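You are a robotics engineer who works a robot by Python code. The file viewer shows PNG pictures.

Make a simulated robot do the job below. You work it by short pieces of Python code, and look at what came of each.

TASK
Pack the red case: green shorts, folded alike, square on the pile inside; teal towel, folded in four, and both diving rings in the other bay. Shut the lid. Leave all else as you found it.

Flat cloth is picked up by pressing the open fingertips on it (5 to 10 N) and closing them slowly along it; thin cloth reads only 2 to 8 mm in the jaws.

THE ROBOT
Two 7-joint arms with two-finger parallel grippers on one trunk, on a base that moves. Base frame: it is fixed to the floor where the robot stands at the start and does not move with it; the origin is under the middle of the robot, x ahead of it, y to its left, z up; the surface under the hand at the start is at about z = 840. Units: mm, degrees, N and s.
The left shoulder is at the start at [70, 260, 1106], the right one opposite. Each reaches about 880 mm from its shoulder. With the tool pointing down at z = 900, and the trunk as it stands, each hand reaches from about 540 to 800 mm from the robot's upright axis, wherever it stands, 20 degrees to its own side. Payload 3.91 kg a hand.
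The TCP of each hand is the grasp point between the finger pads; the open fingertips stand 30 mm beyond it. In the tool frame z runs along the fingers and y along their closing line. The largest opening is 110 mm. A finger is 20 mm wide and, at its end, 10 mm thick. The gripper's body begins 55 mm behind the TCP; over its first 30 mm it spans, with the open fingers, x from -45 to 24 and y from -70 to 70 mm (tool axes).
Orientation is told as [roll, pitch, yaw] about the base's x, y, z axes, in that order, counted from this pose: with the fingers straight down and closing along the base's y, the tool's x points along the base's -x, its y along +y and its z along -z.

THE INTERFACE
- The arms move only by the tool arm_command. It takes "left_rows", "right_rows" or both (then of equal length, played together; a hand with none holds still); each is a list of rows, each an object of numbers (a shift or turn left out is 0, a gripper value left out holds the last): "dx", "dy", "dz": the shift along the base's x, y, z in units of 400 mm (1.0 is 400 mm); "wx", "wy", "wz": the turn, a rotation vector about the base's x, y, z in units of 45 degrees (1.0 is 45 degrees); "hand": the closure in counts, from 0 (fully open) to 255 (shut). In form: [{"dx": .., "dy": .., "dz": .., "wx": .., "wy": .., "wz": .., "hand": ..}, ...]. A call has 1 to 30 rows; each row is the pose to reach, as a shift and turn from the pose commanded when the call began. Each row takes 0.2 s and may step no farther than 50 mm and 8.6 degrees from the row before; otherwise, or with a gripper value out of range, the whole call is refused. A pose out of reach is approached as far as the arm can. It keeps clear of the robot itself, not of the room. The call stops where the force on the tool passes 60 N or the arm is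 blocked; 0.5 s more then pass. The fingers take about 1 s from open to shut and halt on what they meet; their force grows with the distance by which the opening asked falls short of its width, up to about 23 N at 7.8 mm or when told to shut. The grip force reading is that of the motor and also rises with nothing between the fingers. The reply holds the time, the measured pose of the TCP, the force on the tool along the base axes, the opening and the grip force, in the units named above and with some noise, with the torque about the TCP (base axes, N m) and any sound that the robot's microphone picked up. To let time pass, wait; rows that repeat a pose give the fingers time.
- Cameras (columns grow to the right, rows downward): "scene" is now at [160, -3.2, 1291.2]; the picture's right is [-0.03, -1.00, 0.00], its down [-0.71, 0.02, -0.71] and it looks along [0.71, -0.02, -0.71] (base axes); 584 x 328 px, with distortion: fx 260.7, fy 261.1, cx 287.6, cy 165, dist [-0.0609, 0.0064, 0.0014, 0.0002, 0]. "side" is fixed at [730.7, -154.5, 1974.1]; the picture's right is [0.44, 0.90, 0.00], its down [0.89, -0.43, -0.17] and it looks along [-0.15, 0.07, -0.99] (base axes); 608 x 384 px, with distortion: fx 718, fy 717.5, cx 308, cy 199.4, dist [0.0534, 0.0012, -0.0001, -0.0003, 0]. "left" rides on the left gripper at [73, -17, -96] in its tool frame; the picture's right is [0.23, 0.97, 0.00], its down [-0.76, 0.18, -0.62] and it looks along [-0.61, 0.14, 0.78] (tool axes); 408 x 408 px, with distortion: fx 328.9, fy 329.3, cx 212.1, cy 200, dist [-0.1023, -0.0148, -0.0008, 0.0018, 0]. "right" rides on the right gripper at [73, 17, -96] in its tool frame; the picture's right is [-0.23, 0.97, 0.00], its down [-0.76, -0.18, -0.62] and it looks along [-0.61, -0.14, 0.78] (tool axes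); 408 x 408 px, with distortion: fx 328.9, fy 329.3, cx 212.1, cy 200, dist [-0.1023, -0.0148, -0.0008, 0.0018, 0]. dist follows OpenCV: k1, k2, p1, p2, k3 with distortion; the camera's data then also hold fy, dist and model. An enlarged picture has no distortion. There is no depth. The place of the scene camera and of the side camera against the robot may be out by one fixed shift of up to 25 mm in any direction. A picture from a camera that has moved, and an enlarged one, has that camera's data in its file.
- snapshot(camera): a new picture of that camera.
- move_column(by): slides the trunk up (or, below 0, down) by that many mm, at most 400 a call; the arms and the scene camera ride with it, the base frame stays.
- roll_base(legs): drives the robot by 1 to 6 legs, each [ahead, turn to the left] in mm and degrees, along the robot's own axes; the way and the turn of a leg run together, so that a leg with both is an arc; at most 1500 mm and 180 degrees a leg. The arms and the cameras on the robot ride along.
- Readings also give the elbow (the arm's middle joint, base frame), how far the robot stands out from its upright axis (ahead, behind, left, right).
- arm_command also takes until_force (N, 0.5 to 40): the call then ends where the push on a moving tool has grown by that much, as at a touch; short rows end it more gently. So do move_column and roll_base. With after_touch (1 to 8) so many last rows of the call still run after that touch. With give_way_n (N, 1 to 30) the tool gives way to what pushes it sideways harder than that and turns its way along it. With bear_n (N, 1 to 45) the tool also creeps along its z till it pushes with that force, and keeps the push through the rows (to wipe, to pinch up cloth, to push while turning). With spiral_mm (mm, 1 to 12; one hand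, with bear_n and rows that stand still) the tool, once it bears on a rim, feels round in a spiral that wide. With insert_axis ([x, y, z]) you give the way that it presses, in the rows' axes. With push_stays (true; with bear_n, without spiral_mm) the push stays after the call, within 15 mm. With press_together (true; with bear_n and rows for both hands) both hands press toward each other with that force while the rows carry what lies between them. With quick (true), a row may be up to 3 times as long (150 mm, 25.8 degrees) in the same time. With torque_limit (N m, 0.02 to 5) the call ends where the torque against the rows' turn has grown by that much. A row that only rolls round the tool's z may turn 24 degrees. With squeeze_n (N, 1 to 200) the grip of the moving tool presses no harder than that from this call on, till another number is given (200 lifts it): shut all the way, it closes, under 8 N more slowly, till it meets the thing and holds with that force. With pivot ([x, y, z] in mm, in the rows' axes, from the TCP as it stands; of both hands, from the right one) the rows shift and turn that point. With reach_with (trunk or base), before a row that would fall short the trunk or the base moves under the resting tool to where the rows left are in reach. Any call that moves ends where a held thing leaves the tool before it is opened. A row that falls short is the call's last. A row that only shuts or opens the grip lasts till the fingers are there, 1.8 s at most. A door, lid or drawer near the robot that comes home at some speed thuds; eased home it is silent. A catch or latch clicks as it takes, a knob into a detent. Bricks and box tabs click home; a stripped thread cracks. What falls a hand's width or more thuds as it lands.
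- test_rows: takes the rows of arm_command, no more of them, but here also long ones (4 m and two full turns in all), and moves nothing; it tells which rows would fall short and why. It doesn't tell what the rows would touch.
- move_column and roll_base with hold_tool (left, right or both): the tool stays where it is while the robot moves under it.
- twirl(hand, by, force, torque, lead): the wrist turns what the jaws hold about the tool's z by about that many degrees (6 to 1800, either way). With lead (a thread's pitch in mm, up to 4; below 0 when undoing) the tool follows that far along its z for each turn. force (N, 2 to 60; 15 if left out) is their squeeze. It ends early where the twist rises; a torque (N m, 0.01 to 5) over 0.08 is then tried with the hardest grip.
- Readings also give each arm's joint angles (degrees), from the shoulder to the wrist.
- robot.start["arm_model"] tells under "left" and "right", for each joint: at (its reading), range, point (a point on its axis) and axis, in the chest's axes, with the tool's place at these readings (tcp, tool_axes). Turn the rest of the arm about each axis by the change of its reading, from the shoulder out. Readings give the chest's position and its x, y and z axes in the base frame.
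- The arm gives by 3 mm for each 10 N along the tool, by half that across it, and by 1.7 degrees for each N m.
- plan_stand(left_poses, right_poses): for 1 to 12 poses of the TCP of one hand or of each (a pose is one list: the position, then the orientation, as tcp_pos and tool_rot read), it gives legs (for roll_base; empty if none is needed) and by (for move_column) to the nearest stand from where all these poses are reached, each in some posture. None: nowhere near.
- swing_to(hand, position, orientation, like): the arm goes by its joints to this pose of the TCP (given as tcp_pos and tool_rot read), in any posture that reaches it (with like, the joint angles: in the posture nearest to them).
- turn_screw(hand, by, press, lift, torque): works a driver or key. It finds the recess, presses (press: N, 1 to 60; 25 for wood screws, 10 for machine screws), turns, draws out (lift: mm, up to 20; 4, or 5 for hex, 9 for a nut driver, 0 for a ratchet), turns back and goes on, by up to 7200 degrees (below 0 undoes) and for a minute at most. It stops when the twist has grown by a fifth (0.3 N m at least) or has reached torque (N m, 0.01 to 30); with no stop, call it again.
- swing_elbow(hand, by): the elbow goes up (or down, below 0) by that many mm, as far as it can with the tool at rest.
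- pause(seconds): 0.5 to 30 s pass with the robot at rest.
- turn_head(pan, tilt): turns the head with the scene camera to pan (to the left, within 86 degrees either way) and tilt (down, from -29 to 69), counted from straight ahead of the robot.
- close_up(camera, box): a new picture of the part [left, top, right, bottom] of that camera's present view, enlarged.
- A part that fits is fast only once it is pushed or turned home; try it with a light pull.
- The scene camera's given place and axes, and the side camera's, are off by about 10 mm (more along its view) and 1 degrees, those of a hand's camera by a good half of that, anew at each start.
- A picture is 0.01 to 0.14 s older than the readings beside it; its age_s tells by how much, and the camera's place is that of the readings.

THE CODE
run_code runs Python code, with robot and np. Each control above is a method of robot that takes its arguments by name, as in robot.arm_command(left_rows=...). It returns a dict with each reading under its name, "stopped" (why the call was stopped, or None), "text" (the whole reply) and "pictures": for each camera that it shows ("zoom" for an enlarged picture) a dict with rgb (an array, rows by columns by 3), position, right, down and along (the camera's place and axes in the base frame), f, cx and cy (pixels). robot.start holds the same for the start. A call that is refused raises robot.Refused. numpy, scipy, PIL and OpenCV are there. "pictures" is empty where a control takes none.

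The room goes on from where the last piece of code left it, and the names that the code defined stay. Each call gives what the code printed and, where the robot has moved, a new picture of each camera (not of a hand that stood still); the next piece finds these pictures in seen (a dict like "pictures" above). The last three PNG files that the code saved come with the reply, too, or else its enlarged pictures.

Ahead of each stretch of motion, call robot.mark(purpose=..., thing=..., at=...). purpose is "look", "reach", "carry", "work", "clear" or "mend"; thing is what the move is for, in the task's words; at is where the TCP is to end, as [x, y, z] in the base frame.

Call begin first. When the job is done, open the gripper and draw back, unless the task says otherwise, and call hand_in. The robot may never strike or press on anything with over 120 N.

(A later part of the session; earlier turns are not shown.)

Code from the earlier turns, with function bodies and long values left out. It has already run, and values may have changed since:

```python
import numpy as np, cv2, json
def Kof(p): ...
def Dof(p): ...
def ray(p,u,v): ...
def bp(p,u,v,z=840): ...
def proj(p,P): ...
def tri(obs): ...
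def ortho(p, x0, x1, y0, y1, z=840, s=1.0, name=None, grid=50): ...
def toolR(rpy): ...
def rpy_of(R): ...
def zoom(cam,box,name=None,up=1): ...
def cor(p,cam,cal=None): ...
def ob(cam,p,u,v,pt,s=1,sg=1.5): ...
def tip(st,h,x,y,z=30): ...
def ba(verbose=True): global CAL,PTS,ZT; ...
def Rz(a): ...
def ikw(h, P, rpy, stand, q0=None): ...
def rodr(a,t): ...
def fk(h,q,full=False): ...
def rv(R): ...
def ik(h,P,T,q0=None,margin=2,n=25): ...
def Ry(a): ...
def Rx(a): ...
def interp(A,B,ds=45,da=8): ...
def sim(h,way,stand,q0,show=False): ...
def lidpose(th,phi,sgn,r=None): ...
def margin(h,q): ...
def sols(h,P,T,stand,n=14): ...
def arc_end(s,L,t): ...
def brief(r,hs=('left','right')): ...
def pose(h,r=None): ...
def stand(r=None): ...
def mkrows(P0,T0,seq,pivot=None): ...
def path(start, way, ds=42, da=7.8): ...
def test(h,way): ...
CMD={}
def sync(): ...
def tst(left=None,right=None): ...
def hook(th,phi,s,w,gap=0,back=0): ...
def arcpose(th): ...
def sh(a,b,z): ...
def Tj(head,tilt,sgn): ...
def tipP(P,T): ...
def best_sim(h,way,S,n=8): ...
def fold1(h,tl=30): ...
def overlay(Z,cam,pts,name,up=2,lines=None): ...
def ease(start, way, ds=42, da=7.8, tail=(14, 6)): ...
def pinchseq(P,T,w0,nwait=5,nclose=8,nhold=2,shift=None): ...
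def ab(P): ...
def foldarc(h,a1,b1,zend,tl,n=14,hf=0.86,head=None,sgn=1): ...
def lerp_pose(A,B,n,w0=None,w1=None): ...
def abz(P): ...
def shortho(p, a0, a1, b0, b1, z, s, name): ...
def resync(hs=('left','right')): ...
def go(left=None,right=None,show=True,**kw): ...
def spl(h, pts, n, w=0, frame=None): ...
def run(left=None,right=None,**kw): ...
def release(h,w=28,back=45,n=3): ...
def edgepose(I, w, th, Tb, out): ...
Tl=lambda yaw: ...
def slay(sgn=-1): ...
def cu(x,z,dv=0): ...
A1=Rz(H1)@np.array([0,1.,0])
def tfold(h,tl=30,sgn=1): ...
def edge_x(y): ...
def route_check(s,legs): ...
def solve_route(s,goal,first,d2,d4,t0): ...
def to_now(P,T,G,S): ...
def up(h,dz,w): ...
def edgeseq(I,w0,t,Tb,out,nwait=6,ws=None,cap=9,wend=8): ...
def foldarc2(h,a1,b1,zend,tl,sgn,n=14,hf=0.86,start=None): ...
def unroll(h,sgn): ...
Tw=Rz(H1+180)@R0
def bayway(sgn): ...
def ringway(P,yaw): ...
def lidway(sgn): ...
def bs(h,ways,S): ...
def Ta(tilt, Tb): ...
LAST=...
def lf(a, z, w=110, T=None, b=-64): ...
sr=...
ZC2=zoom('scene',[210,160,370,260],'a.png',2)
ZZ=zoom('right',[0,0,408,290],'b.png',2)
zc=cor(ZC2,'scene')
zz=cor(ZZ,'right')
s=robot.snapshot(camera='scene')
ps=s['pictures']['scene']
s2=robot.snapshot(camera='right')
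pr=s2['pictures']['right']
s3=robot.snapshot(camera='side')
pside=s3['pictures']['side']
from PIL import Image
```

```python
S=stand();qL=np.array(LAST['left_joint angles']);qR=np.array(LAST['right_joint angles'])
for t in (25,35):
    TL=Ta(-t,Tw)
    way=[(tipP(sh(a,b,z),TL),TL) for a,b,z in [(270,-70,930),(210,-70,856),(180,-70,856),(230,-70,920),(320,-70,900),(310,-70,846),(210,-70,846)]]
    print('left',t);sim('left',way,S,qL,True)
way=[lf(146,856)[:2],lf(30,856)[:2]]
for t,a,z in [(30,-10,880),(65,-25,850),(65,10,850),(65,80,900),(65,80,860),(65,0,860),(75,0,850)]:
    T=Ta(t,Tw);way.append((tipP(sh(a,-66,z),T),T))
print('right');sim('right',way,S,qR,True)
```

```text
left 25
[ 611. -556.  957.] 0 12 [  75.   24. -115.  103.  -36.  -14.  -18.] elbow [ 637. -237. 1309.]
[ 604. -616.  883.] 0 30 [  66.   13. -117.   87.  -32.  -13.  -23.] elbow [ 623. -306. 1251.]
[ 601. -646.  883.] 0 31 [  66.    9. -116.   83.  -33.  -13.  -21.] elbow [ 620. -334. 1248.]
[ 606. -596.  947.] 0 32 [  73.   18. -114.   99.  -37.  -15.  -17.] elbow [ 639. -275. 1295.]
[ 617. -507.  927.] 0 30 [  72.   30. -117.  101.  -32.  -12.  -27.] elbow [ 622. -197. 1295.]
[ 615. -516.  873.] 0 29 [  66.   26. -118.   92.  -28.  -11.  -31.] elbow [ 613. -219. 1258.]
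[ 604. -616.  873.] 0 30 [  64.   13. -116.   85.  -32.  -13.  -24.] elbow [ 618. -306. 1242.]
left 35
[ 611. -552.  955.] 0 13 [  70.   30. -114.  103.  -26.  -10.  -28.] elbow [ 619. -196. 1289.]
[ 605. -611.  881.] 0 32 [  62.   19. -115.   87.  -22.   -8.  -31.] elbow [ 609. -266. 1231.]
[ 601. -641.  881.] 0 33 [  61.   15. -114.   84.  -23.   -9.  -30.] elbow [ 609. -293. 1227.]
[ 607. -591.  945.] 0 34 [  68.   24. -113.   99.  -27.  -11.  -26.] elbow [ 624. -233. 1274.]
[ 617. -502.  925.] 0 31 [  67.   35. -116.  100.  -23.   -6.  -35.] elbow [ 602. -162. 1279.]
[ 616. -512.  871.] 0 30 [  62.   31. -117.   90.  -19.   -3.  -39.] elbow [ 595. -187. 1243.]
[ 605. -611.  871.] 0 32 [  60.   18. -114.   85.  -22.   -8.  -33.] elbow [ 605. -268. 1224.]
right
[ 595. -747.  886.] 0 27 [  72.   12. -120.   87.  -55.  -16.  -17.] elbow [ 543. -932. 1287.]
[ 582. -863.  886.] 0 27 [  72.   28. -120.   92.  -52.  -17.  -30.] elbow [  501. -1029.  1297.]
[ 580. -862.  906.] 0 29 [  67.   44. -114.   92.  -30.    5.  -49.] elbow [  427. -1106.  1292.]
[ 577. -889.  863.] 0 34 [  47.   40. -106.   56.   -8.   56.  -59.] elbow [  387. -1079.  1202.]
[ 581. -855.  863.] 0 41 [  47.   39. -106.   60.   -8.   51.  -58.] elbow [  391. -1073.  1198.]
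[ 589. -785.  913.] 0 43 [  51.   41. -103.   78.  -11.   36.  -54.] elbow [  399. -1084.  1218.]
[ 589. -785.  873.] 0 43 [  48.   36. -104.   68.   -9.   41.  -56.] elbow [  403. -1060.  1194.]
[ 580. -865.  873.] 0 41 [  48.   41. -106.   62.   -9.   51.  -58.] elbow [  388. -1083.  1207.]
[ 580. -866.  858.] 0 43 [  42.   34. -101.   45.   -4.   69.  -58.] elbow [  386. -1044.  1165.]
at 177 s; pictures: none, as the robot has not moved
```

```python
resync()
TL=Ta(-30,Tw)
robot.mark(purpose='mend',thing='teal towel',at=tipP(sh(212,-70,856),TL).round().tolist())
L=spl('left',[(sh(380,-85,1020),Ta(-15,Tw)),(sh(240,-70,915),Ta(-28,Tw)),(sh(213,-70,863),TL)],15,w=0)
L=[(p,T,max(0,100-15*(i+1))) for i,(p,T,w) in enumerate(L)]
print([round(np.linalg.norm(a[0]-b[0])) for a,b in zip(L[1:],L[:-1])])
R0_=CMD['right']+(110,)
Rr=[R0_]*11+[lf(134,879),lf(146,877),lf(149,870),lf(149,862)]
r=run(left=L,right=Rr)
if r is not None:
    r=go(left=[L[-1]]*5,bear_n=7,push_stays=True)
    P,T=pose('left');print('left tip',abz(P+30*T[:,2]))
```

```text
[38, 37, 36, 36, 38, 41, 39, 33, 22, 16, 14, 12, 10, 7]
t=180.2 stopped=None base=[171.5, -558.3, -8.8] chestz=1417.0
 left p=[604.1, -610.9, 888.8] r=[30.0, 0.2, 173.6] F=[0.7, -0.4, 0.1] M=[-0.04, -0.04, -0.06] open=0.0 gf=16.9 q=[64, 17, -113, 88, -28, -12, -28]
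 right p=[595.4, -744.8, 892.3] r=[0.2, 0.1, 173.1] F=[0.6, 0.4, -0.3] M=[-0.05, 0.09, 0.01] open=109.5 gf=0.0 q=[75, 10, -125, 89, -52, -14, -14]
 left joints allow a turn about the tool's z of: [160.0, -250.0] | right joints allow a turn about the tool's z of: [200.0, -170.0]
t=181.4 stopped=None base=[171.5, -558.3, -8.8] chestz=1417.1
 left p=[604.5, -612.8, 884.8] r=[30.1, 0.2, 173.6] F=[0.4, 1.4, 3.4] M=[0.0, -0.02, -0.08] open=0.0 gf=16.5 q=[63, 17, -113, 87, -28, -12, -28]
 left joints allow a turn about the tool's z of: [160.0, -260.0]
left tip [210.7, -69.9, 858.8]
at 181 s; pictures: scene, right, left, side
```

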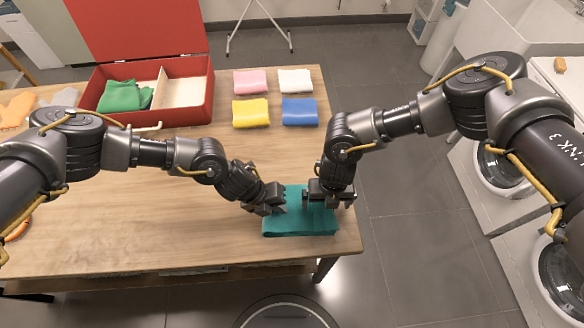

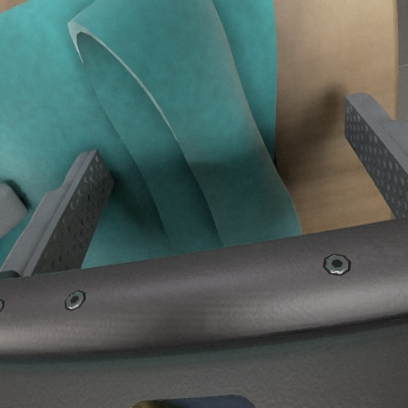

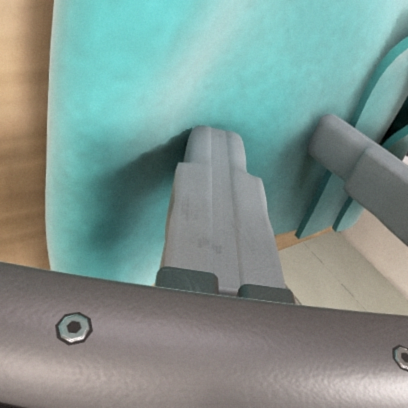

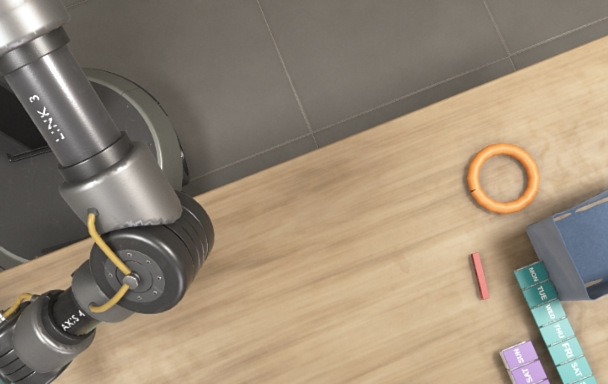

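```python
robot.mark(purpose='mend',thing='teal towel',at=lf(40,855)[0].round().tolist())
Rr=[lf(147,856),lf(143,855)]+[lf(a,855) for a in np.linspace(135,45,10)]
r=go(right=Rr,until_force=6)
brief(r,('left',))
P,T=pose('right');print('right tip',abz(P+30*T[:,2]))
P,T=pose('left');print('left tip',abz(P+30*T[:,2]))
```

```text
t=187.0 stopped=None base=[171.5, -558.3, -8.8] chestz=1416.2
 right p=[583.9, -846.5, 884.9] r=[0.1, 0.2, 173.6] F=[0.1, 0.4, 0.0] M=[-0.02, 0.01, -0.01] open=109.5 gf=0.0 q=[75, 25, -125, 92, -49, -16, -26]
 right joints allow a turn about the tool's z of: [220.0, -150.0]
t=187.0 stopped=None base=[171.5, -558.3, -8.8] chestz=1416.2
 left p=[604.2, -615.3, 883.0] r=[30.3, 0.2, 173.6] F=[-0.3, 0.7, 7.6] M=[-0.03, -0.02, -0.07] open=0.0 gf=16.9 q=[63, 16, -113, 87, -28, -12, -28]
 right joints allow a turn about the tool's z of: [220.0, -150.0]
right tip [-8.9, -63.9, 854.9]
left tip [208.1, -69.9, 857.1]
at 187 s; pictures: scene, right, side
```

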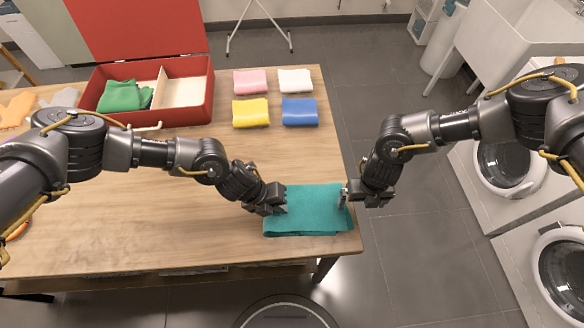

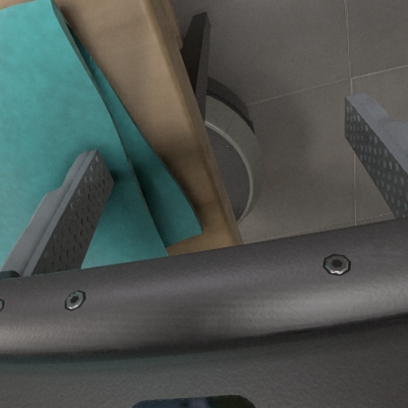

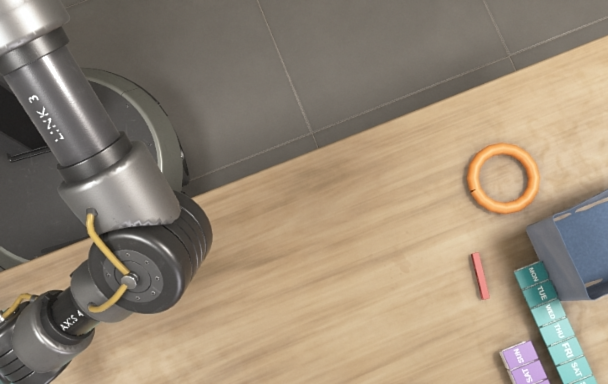

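```python
Z=zoom('scene',[250,160,390,260],'z1.png',1)
Zc=cor(Z,'scene')
shortho(Zc,-25,300,-175,50,851,3.2,'o1.png')
pr=cor(seen['right'],'right')
shortho(pr,-25,125,-175,50,846,4,'o2.png')
```

```text
at 187 s; pictures: z1.png, o1.png, o2.png
```

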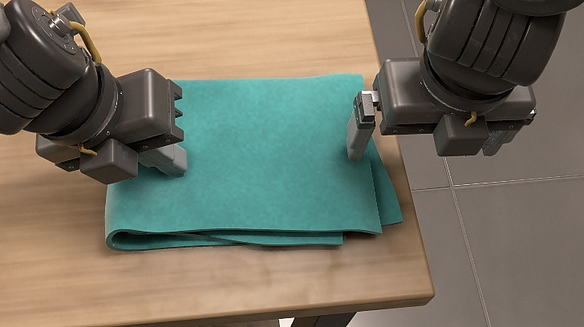

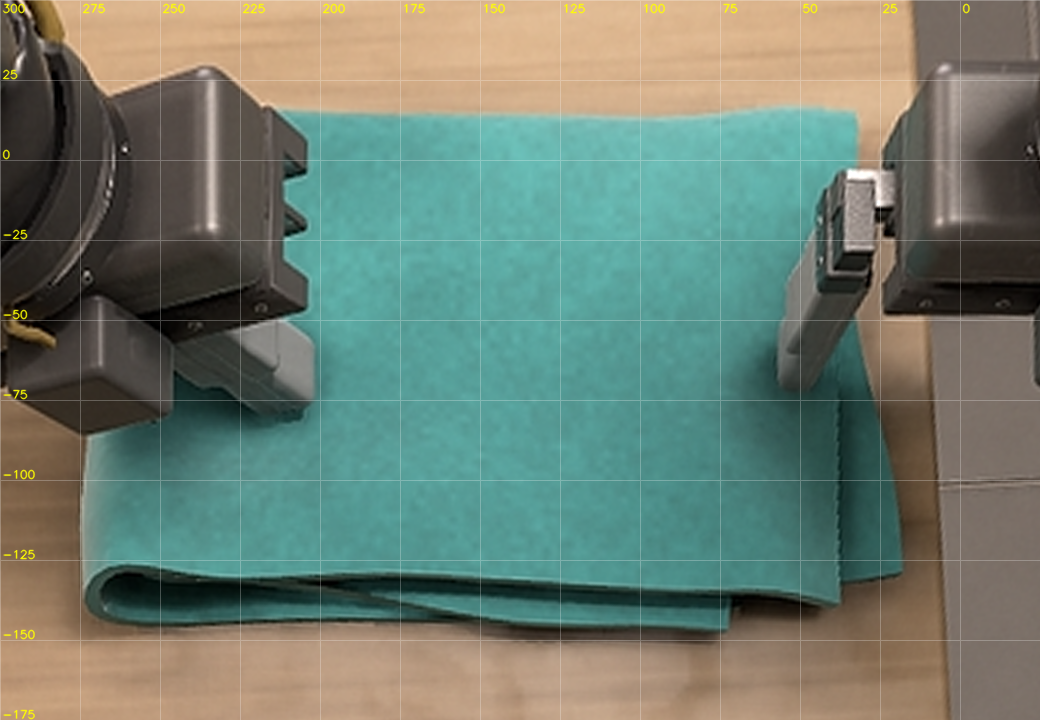

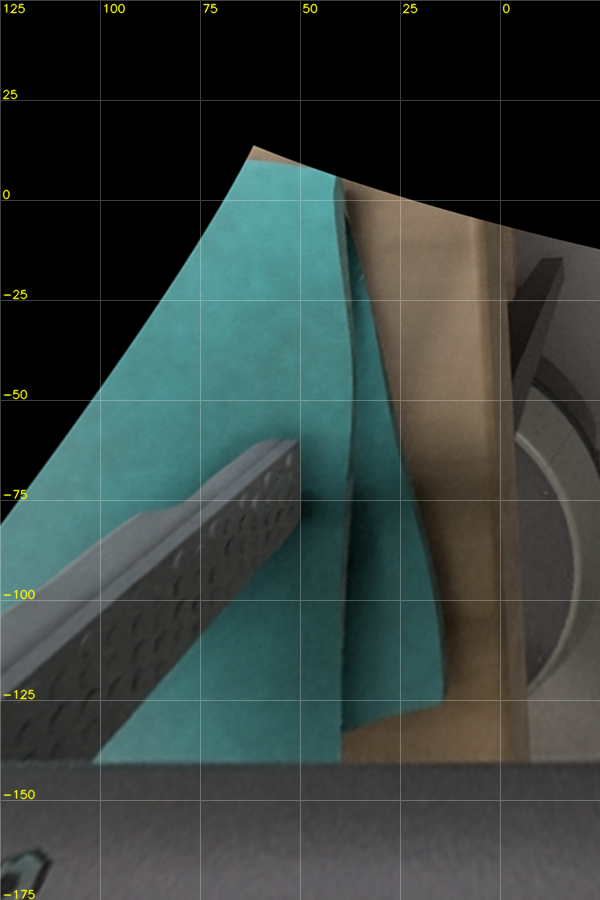

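```python
ps=cor(seen['scene'],'scene')
for uv in [(447,153),(485,236),(490,238),(533,325)]:
    print(uv,bp(ps,*uv,0).round())
T75=Ta(75,Tw)
S=stand();qR=np.array(LAST['right_joint angles'])
Rr=spl('right',[(sh(-22,-66,868),Ta(22,Tw)),(sh(-48,-67,860),Ta(50,Tw)),(sh(-58,-68,846),T75)],12)
Rr=[(p,T,110-5*(i+1)) for i,(p,T,w) in enumerate(Rr)]
o,q=sim('right',[Rr[3],Rr[7],Rr[-1]],S,qR,True)
pts=fk('right',q,True)[2];Rb=Rz(S[2]);print([(Rb@p+[S[0],S[1],S[3]]).round() for p in pts])
for p,T,w in Rr:
    y=T[:,1]*np.sign(T[:,1]@A1+1e-3*T[2,1]);tip=p+30*T[:,2]
    print(abz(tip+y*w/2),abz(tip-y*w/2),w)
```

```text
(447, 153) [ 1204. -1918.     0.]
(485, 236) [  581. -1870.     0.]
(490, 238) [  564. -1896.     0.]
(533, 325) [   82. -1888.     0.]
[ 579. -871.  896.] 0 27 [  70.   41. -119.   92.  -33.   -1.  -46.] elbow [  445. -1094.  1300.]
[ 574. -908.  879.] 0 30 [  58.   46. -114.   72.  -15.   37.  -58.] elbow [  392. -1113.  1256.]
[ 571. -924.  854.] 0 28 [  40.   32. -102.   30.   -2.   82.  -58.] elbow [  384. -1033.  1155.]
[array([ 212., -755., 1416.]), array([ 201., -826., 1416.]), array([ 253., -896., 1343.]), array([  384., -1033.,  1155.]), array([  510., -1095.,   968.]), array([  550., -1106.,   903.]), array([  556., -1053.,   889.])]
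[41.2, -64.6, 865.2] [-63.3, -64.4, 855.3] 105
[35.0, -65.1, 873.9] [-63.2, -65.0, 854.9] 100
[27.7, -65.6, 880.5] [-63.4, -65.5, 853.6] 95
[19.7, -66.0, 884.9] [-63.7, -66.0, 851.1] 90
[9.3, -66.4, 887.8] [-65.0, -66.4, 846.6] 85
[-3.0, -66.6, 888.8] [-67.7, -66.6, 841.8] 80
[-15.3, -66.8, 888.3] [-70.1, -66.8, 837.1] 75
[-25.5, -67.0, 886.8] [-70.5, -67.0, 833.2] 70
[-33.4, -67.3, 884.2] [-69.6, -67.3, 830.2] 65
[-40.7, -67.5, 880.5] [-68.4, -67.5, 827.2] 60
[-46.9, -67.8, 875.7] [-66.8, -67.8, 824.5] 55
[-51.5, -68.0, 870.1] [-64.5, -68.0, 821.9] 50
at 187 s; pictures: none, as the robot has not moved
```

```python
resync()
T72=Ta(72,Tw)
Rr=spl('right',[(sh(-22,-66,868),Ta(22,Tw)),(sh(-44,-67,858),Ta(48,Tw)),(sh(-48,-68,845),T72)],12)
Rr=[(p,T,110-5*(i+1)) for i,(p,T,w) in enumerate(Rr)]
P0,T0=CMD['left']
u=np.r_[0,0,(1-np.cos(np.linspace(0,np.pi,11)[1:]))/2]
L=[(P0-A1*57*k,T0,0) for k in u]
robot.mark(purpose='mend',thing='teal towel',at=Rr[-1][0].round().tolist())
r=run(left=L,right=Rr)
for h in('left','right'):
    P,T=pose(h);print(h,'tip',abz(P+30*T[:,2]))
Z=zoom('scene',[270,160,410,260],'z1.png',1)
shortho(cor(Z,'scene'),-75,250,-175,50,851,3.2,'o1.png')
```

```text
t=189.9 stopped=None base=[171.5, -558.3, -8.8] chestz=1417.0
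 left p=[598.5, -670.8, 883.1] r=[30.1, 0.2, 173.6] F=[0.5, 2.5, 7.2] M=[0.0, 0.01, -0.08] open=0.0 gf=16.6 q=[62, 9, -112, 81, -30, -12, -26]
 right p=[572.0, -913.4, 854.2] r=[-72.2, 0.2, 173.6] F=[0.6, -0.4, -0.3] M=[0.06, 0.01, 0.09] open=49.7 gf=0.1 q=[42, 35, -104, 39, -1, 74, -56]
 left joints allow a turn about the tool's z of: [170.0, -260.0] | right joints allow a turn about the tool's z of: [270.0, -150.0]
left tip [152.4, -69.3, 857.1]
right tip [-48.1, -68.3, 845.0]
at 190 s; pictures: scene, right, left, side, z1.png, o1.png
```

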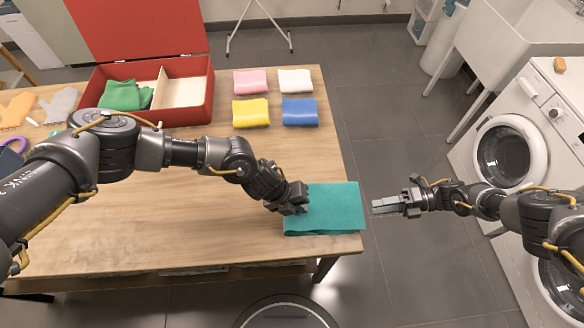

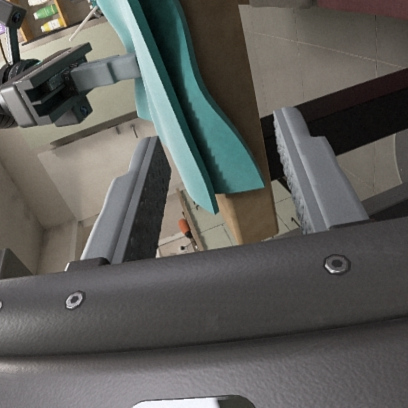

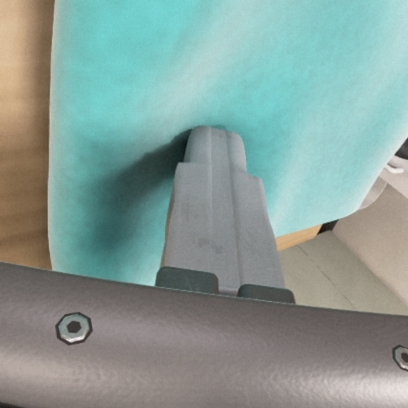

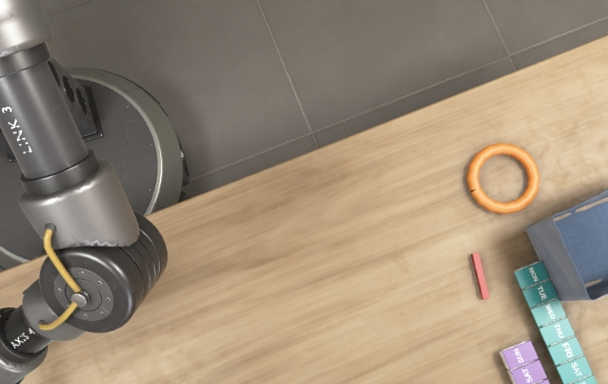

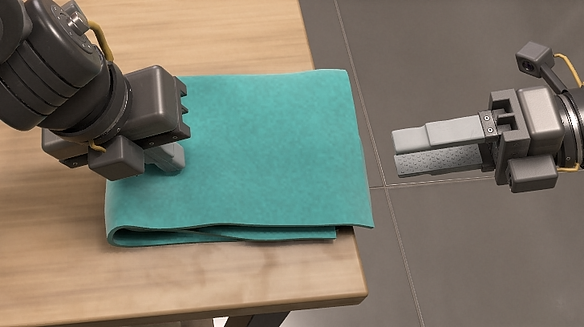

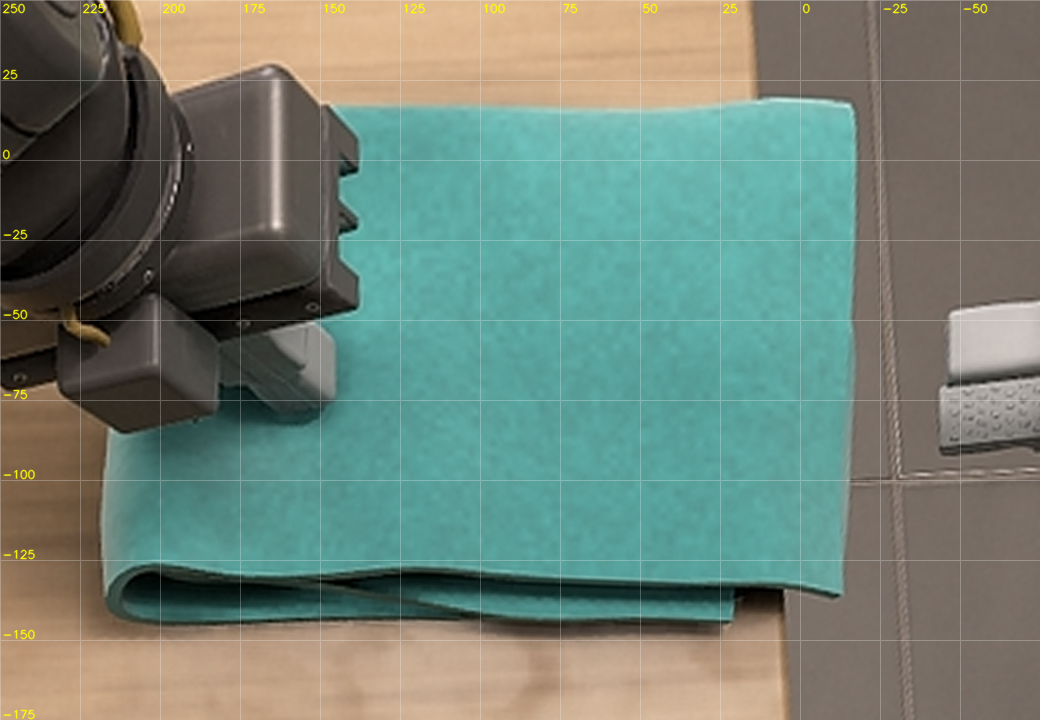

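```python
from PIL import ImageDraw
def draw(p,lines,name,up=2.5):
    im=Image.fromarray(p['rgb']).resize((int(p['rgb'].shape[1]*up),int(p['rgb'].shape[0]*up)),Image.LANCZOS);d=ImageDraw.Draw(im)
    for pts,col,lab in lines:
        uv=[tuple((np.array(proj(p,P))[:2]+0.5)*up) for P in pts]
        d.line(uv,fill=col,width=1)
        for q in uv: d.ellipse([q[0]-2,q[1]-2,q[0]+2,q[1]+2],fill=col)
        d.text((uv[-1][0]+3,uv[-1][1]),lab,fill=col)
    im.save(name)
pr=cor(seen['right'],'right')
bs=[0,-34,-68,-100,-135]
draw(pr,[([sh(-15,b,z) for b in bs],c,str(z)) for z,c in[(850,'red'),(840,'yellow'),(830,'white'),(820,'magenta')]]+[([sh(10+b*0.055,b,841) for b in bs],'blue','edge')],'d1.png')
```

```text
Traceback (most recent call last):
  File "code98", line 12, in <module>
    draw(pr,[([sh(-15,b,z) for b in bs],c,str(z)) for z,c in[(850,'red'),(840,'yellow'),(830,'white'),(820,'magenta')]]+[([sh(10+b*0.055,b,841) for b in bs],'blue','edge')],'d1.png')
    ~~~~^^^^^^^^^^^^^^^^^^^^^^^^^^^^^^^^^^^^^^^^^^^^^^^^^^^^^^^^^^^^^^^^^^^^^^^^^^^^^^^^^^^^^^^^^^^^^^^^^^^^^^^^^^^^^^^^^^^^^^^^^^^^^^^^^^^^^^^^^^^^^^^^^^^^^^^^^^^^^^^^^^^^^^^^^^^^^^
  File "code98", line 6, in draw
    d.line(uv,fill=col,width=1)
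    ~~~~~~^^^^^^^^^^^^^^^^^^^^^
ValueError: incorrect coordinate type
at 190 s; pictures: none, as the robot has not moved
```

```python
def draw(p,lines,name,up=2.5):
    im=Image.fromarray(p['rgb']).resize((int(p['rgb'].shape[1]*up),int(p['rgb'].shape[0]*up)),Image.LANCZOS);d=ImageDraw.Draw(im)
    for pts,col,lab in lines:
        uv=[tuple(float(x) for x in (np.ravel(proj(p,P))[:2]+0.5)*up) for P in pts]
        if len(uv)>1: d.line(uv,fill=col,width=1)
        for q in uv: d.ellipse([q[0]-2,q[1]-2,q[0]+2,q[1]+2],fill=col)
        d.text((uv[-1][0]+3,uv[-1][1]),lab,fill=col)
    im.save(name)
draw(pr,[([sh(-15,b,z) for b in bs],c,str(z)) for z,c in[(850,'red'),(840,'yellow'),(830,'white'),(820,'magenta')]]+[([sh(10+b*0.055,b,841) for b in bs],'blue','edge')],'d1.png')
```

```text
at 190 s; pictures: d1.png
```

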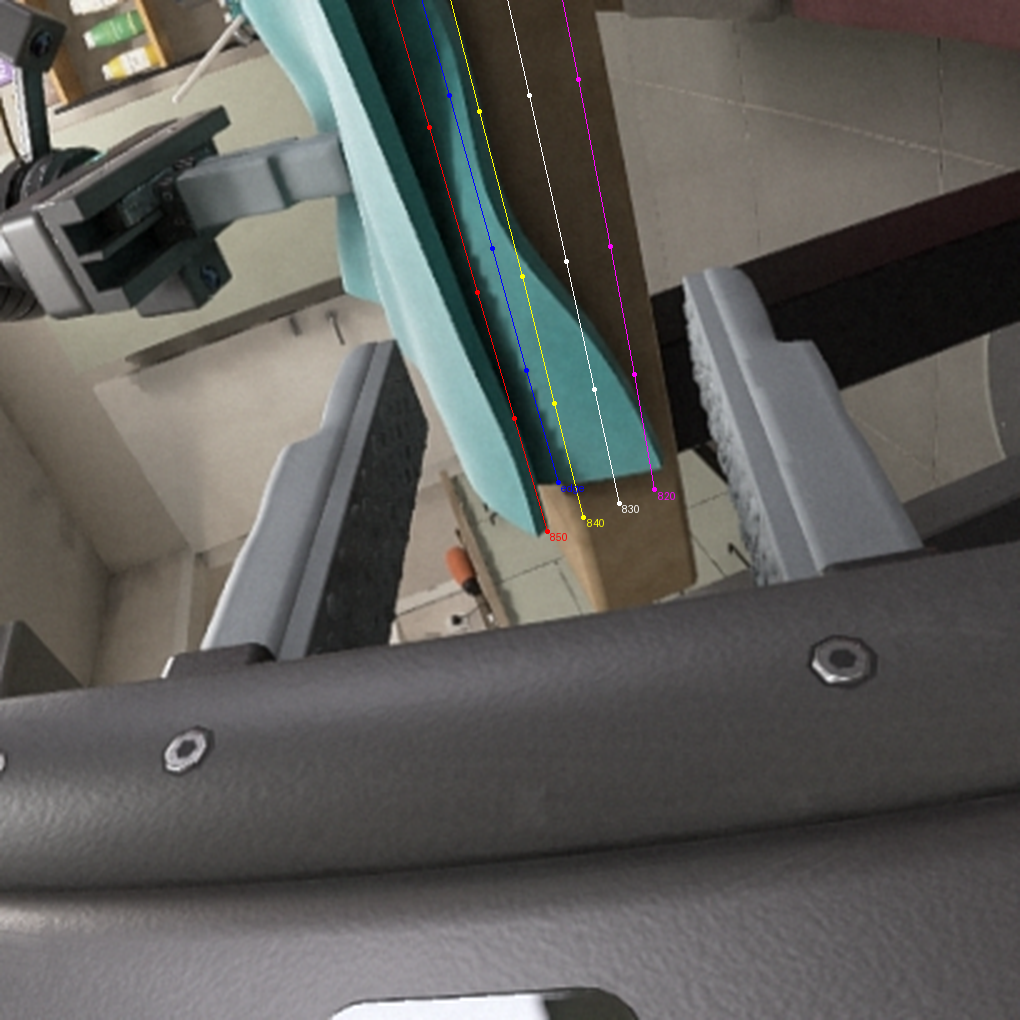

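```python
resync()
robot.mark(purpose='reach',thing='teal towel',at=tipP(sh(2,-67,847),T72).round().tolist())
Rr=[(tipP(sh(a,-67,z),T72),T72,w) for a,z,w in [(-36,845,50),(-18,845,50),(-4,845,50),(1,845,50),(2,846,40),(2,847,25),(2,848,10),(2,848,0),(2,848,0)]]
r=run(right=Rr)
P,T=pose('right');print('tip',abz(P+30*T[:,2]))
```

```text
t=192.3 stopped=None base=[171.5, -558.3, -8.8] chestz=1417.0
 right p=[579.7, -863.5, 858.6] r=[-71.9, 0.0, 173.6] F=[0.3, 0.5, 2.9] M=[0.19, 0.0, 0.07] open=6.6 gf=18.1 q=[43, 36, -104, 49, -2, 64, -56]
 right joints allow a turn about the tool's z of: [280.0, -170.0]
tip [2.3, -66.3, 849.3]
at 192 s; pictures: scene, right, side
```

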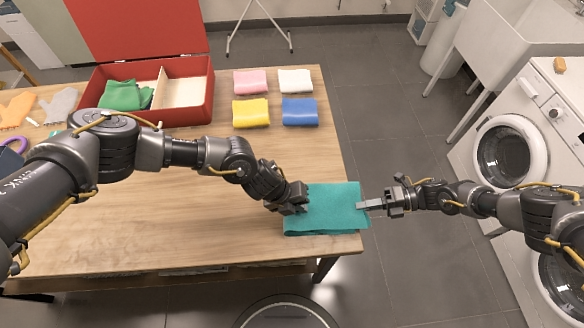

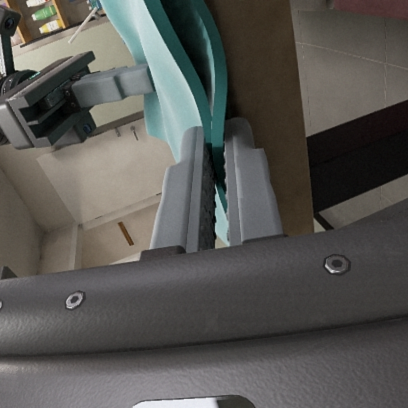

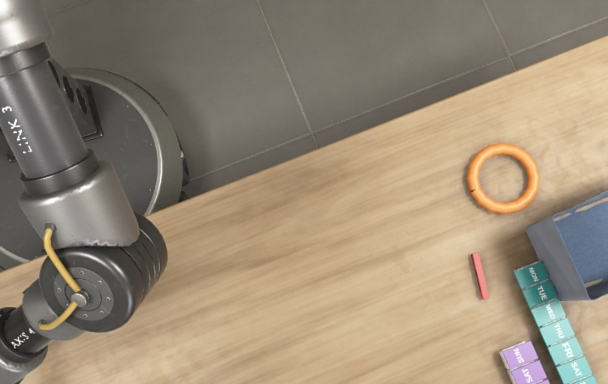

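```python
resync()
P0,T0=CMD['left'];tipL=P0+30*T0[:,2];aL,bL=ab(tipL);print('left cmd tip',abz(tipL))
D=37
dr=np.array([2,8,17,26,33,37.])
L=[(P0-A1*d,T0,0) for d in dr]
L+=[(tipP(sh(a,-70,z),T0),T0,0) for a,z in [(120,872),(145,893),(182,912),(222,926),(260,936),(290,942),(308,945),(315,946)]]
hs=[866,884,904,920,930,936];ts=[71,69,66,63,60,58]
Rr=[(tipP(sh(3+i*0.8,-66.5,z),Ta(t,Tw)),Ta(t,Tw),0) for i,(z,t) in enumerate(zip(hs,ts))]
for a,z,t in [(9,940,57),(17,950,55),(36,968,52),(62,990,48),(90,1008,45),(112,1018,43),(120,1020,42),(112,1015,43),(92,1003,46),(68,984,50),(45,958,55),(26,930,60),(13,904,65),(4,884,69),(-2,871,71),(-4,866,72)]:
    Rr.append((tipP(sh(a,-66.5,z),Ta(t,Tw)),Ta(t,Tw),0))
print([round(np.linalg.norm(a[0]-b[0])) for a,b in zip(Rr[1:],Rr[:-1])],[round(np.linalg.norm(a[0]-b[0])) for a,b in zip(L[1:],L[:-1])])
robot.mark(purpose='work',thing='teal towel',at=Rr[-1][0].round().tolist())
r=run(left=L,right=Rr)
for h in('left','right'):
    P,T=pose(h);print(h,'tip',abz(P+30*T[:,2]))
Z=zoom('scene',[270,160,410,260],'z1.png',1)
shortho(cor(Z,'scene'),-75,250,-175,50,851,3.2,'o1.png')
```

```text
left cmd tip [151.1, -69.3, 855.1]
[19, 21, 17, 11, 7, 5, 14, 28, 36, 35, 25, 9, 10, 25, 33, 37, 36, 32, 24, 15, 6] [6, 9, 9, 7, 4, 18, 33, 42, 42, 39, 31, 18, 7]
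t=197.2 stopped=None base=[171.5, -558.3, -8.8] chestz=1416.1
 left p=[616.1, -509.9, 970.6] r=[30.0, 0.2, 173.6] F=[0.3, -0.2, -0.7] M=[-0.05, -0.01, -0.07] open=0.0 gf=16.9 q=[72, 35, -112, 107, -34, -11, -27]
 right p=[578.5, -870.6, 873.2] r=[-71.8, 0.0, 173.4] F=[0.0, -0.4, -0.1] M=[0.02, -0.01, 0.05] open=5.9 gf=15.7 q=[45, 39, -106, 55, 0, 62, -54]
 left joints allow a turn about the tool's z of: [150.0, -210.0] | right joints allow a turn about the tool's z of: [290.0, -180.0]
left tip [314.3, -70.0, 944.6]
right tip [-4.9, -66.6, 863.8]
at 197 s; pictures: scene, right, left, side, z1.png, o1.png
```

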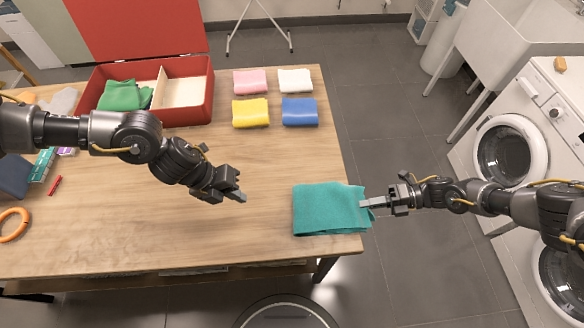

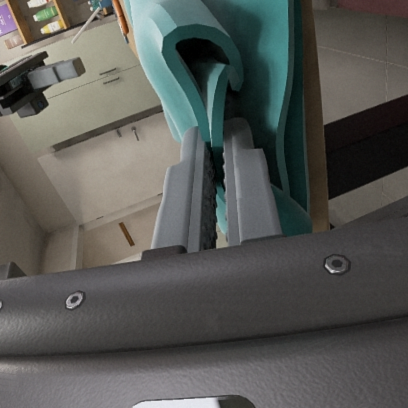

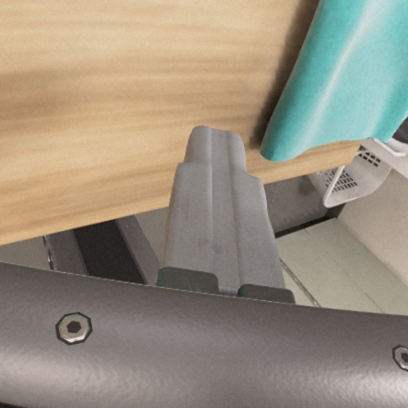

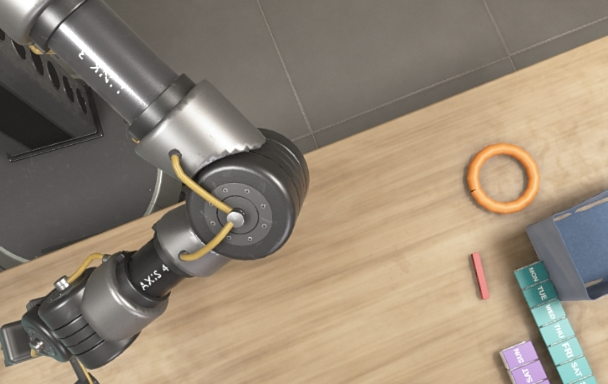

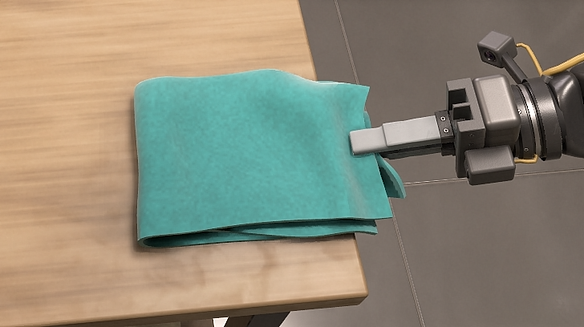

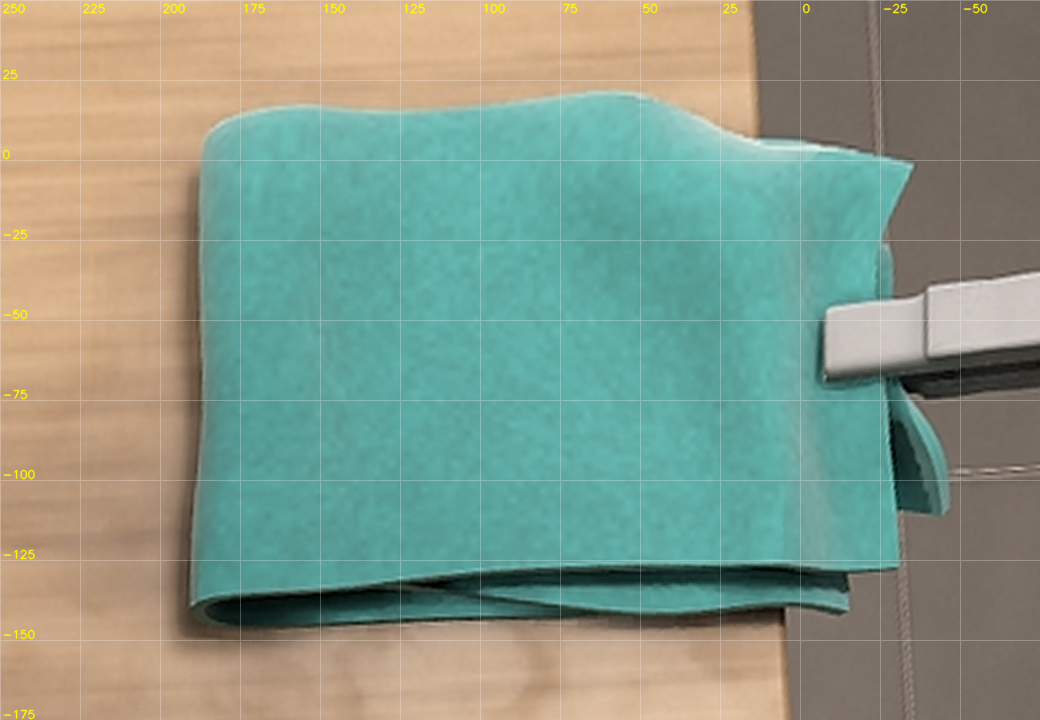

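```python
pr=cor(seen['right'],'right')
draw(pr,[([sh(-22,b,z) for b in bs],c,str(z)) for z,c in[(860,'cyan'),(850,'red'),(840,'yellow'),(830,'white'),(820,'magenta')]],'d1.png')
Zl=zoom('left',[240,0,408,200],'z2.png',2)
Z=zoom('scene',[285,175,385,245],'z1.png',2)
```

```text
at 197 s; pictures: d1.png, z2.png, z1.png
```

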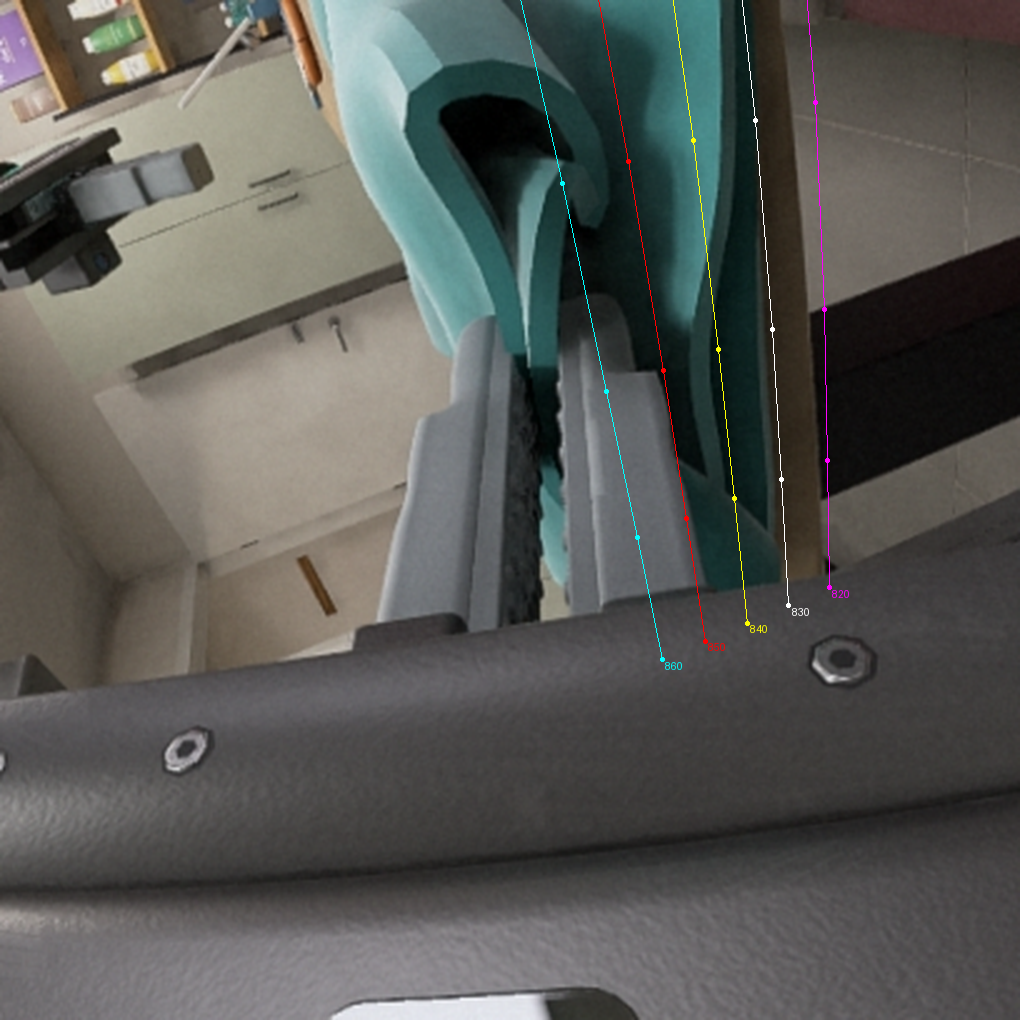

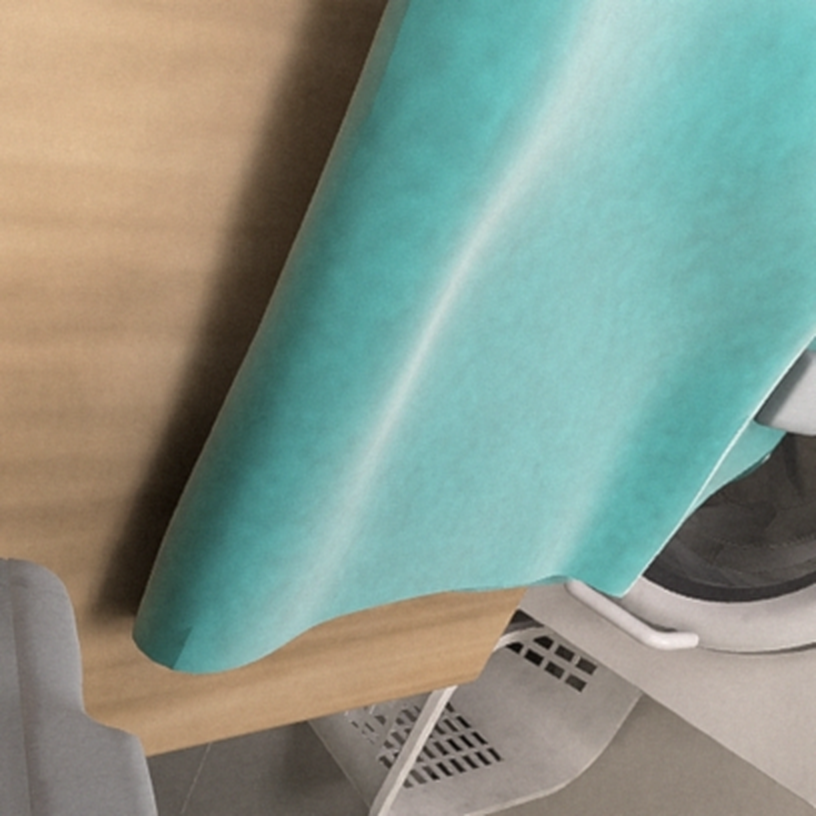

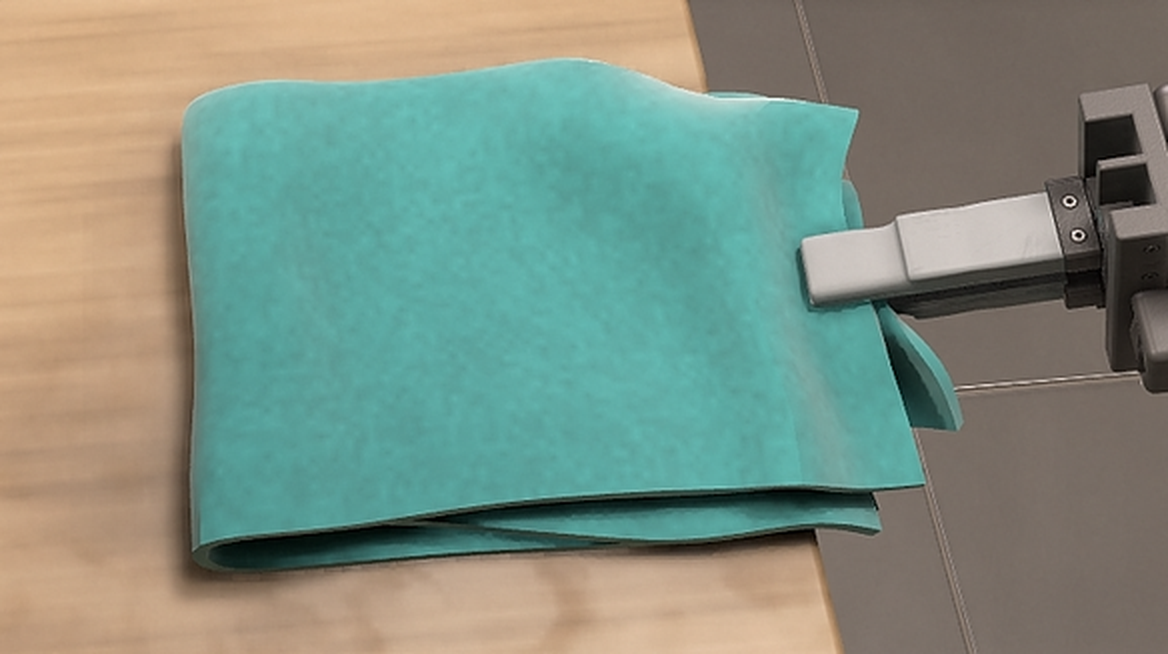

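```python
resync()
robot.mark(purpose='reach',thing='teal towel',at=tipP(sh(-52,-67,842),T72).round().tolist())
Rr=[(tipP(sh(a,-66.5,z),T72),T72,w) for a,z,w in [(-4,868,22),(-5,868,22),(-14,868,24),(-30,867,26),(-46,863,32),(-54,854,44),(-54,844,56),(-52,841,60)]]
r=run(right=Rr)
pr=cor(robot.snapshot(camera='right')['pictures']['right'],'right')
draw(pr,[([sh(-22,b,z) for b in bs],c,str(z)) for z,c in[(870,'green'),(860,'cyan'),(850,'red'),(840,'yellow'),(830,'white'),(820,'magenta')]],'d1.png')
Z=zoom('scene',[285,175,385,245],'z1.png',2)
shortho(cor(Z,'scene'),-75,225,-175,50,851,3.2,'o1.png')
```

```text
t=199.8 stopped=None base=[171.5, -558.3, -8.8] chestz=1416.1
 right p=[573.5, -917.2, 850.8] r=[-72.2, 0.0, 173.3] F=[0.5, -0.2, -0.6] M=[0.08, 0.01, 0.09] open=59.8 gf=0.1 q=[42, 35, -104, 37, 1, 75, -55]
 right joints allow a turn about the tool's z of: [260.0, -150.0]
at 200 s; pictures: scene, right, side, d1.png, z1.png, o1.png
```

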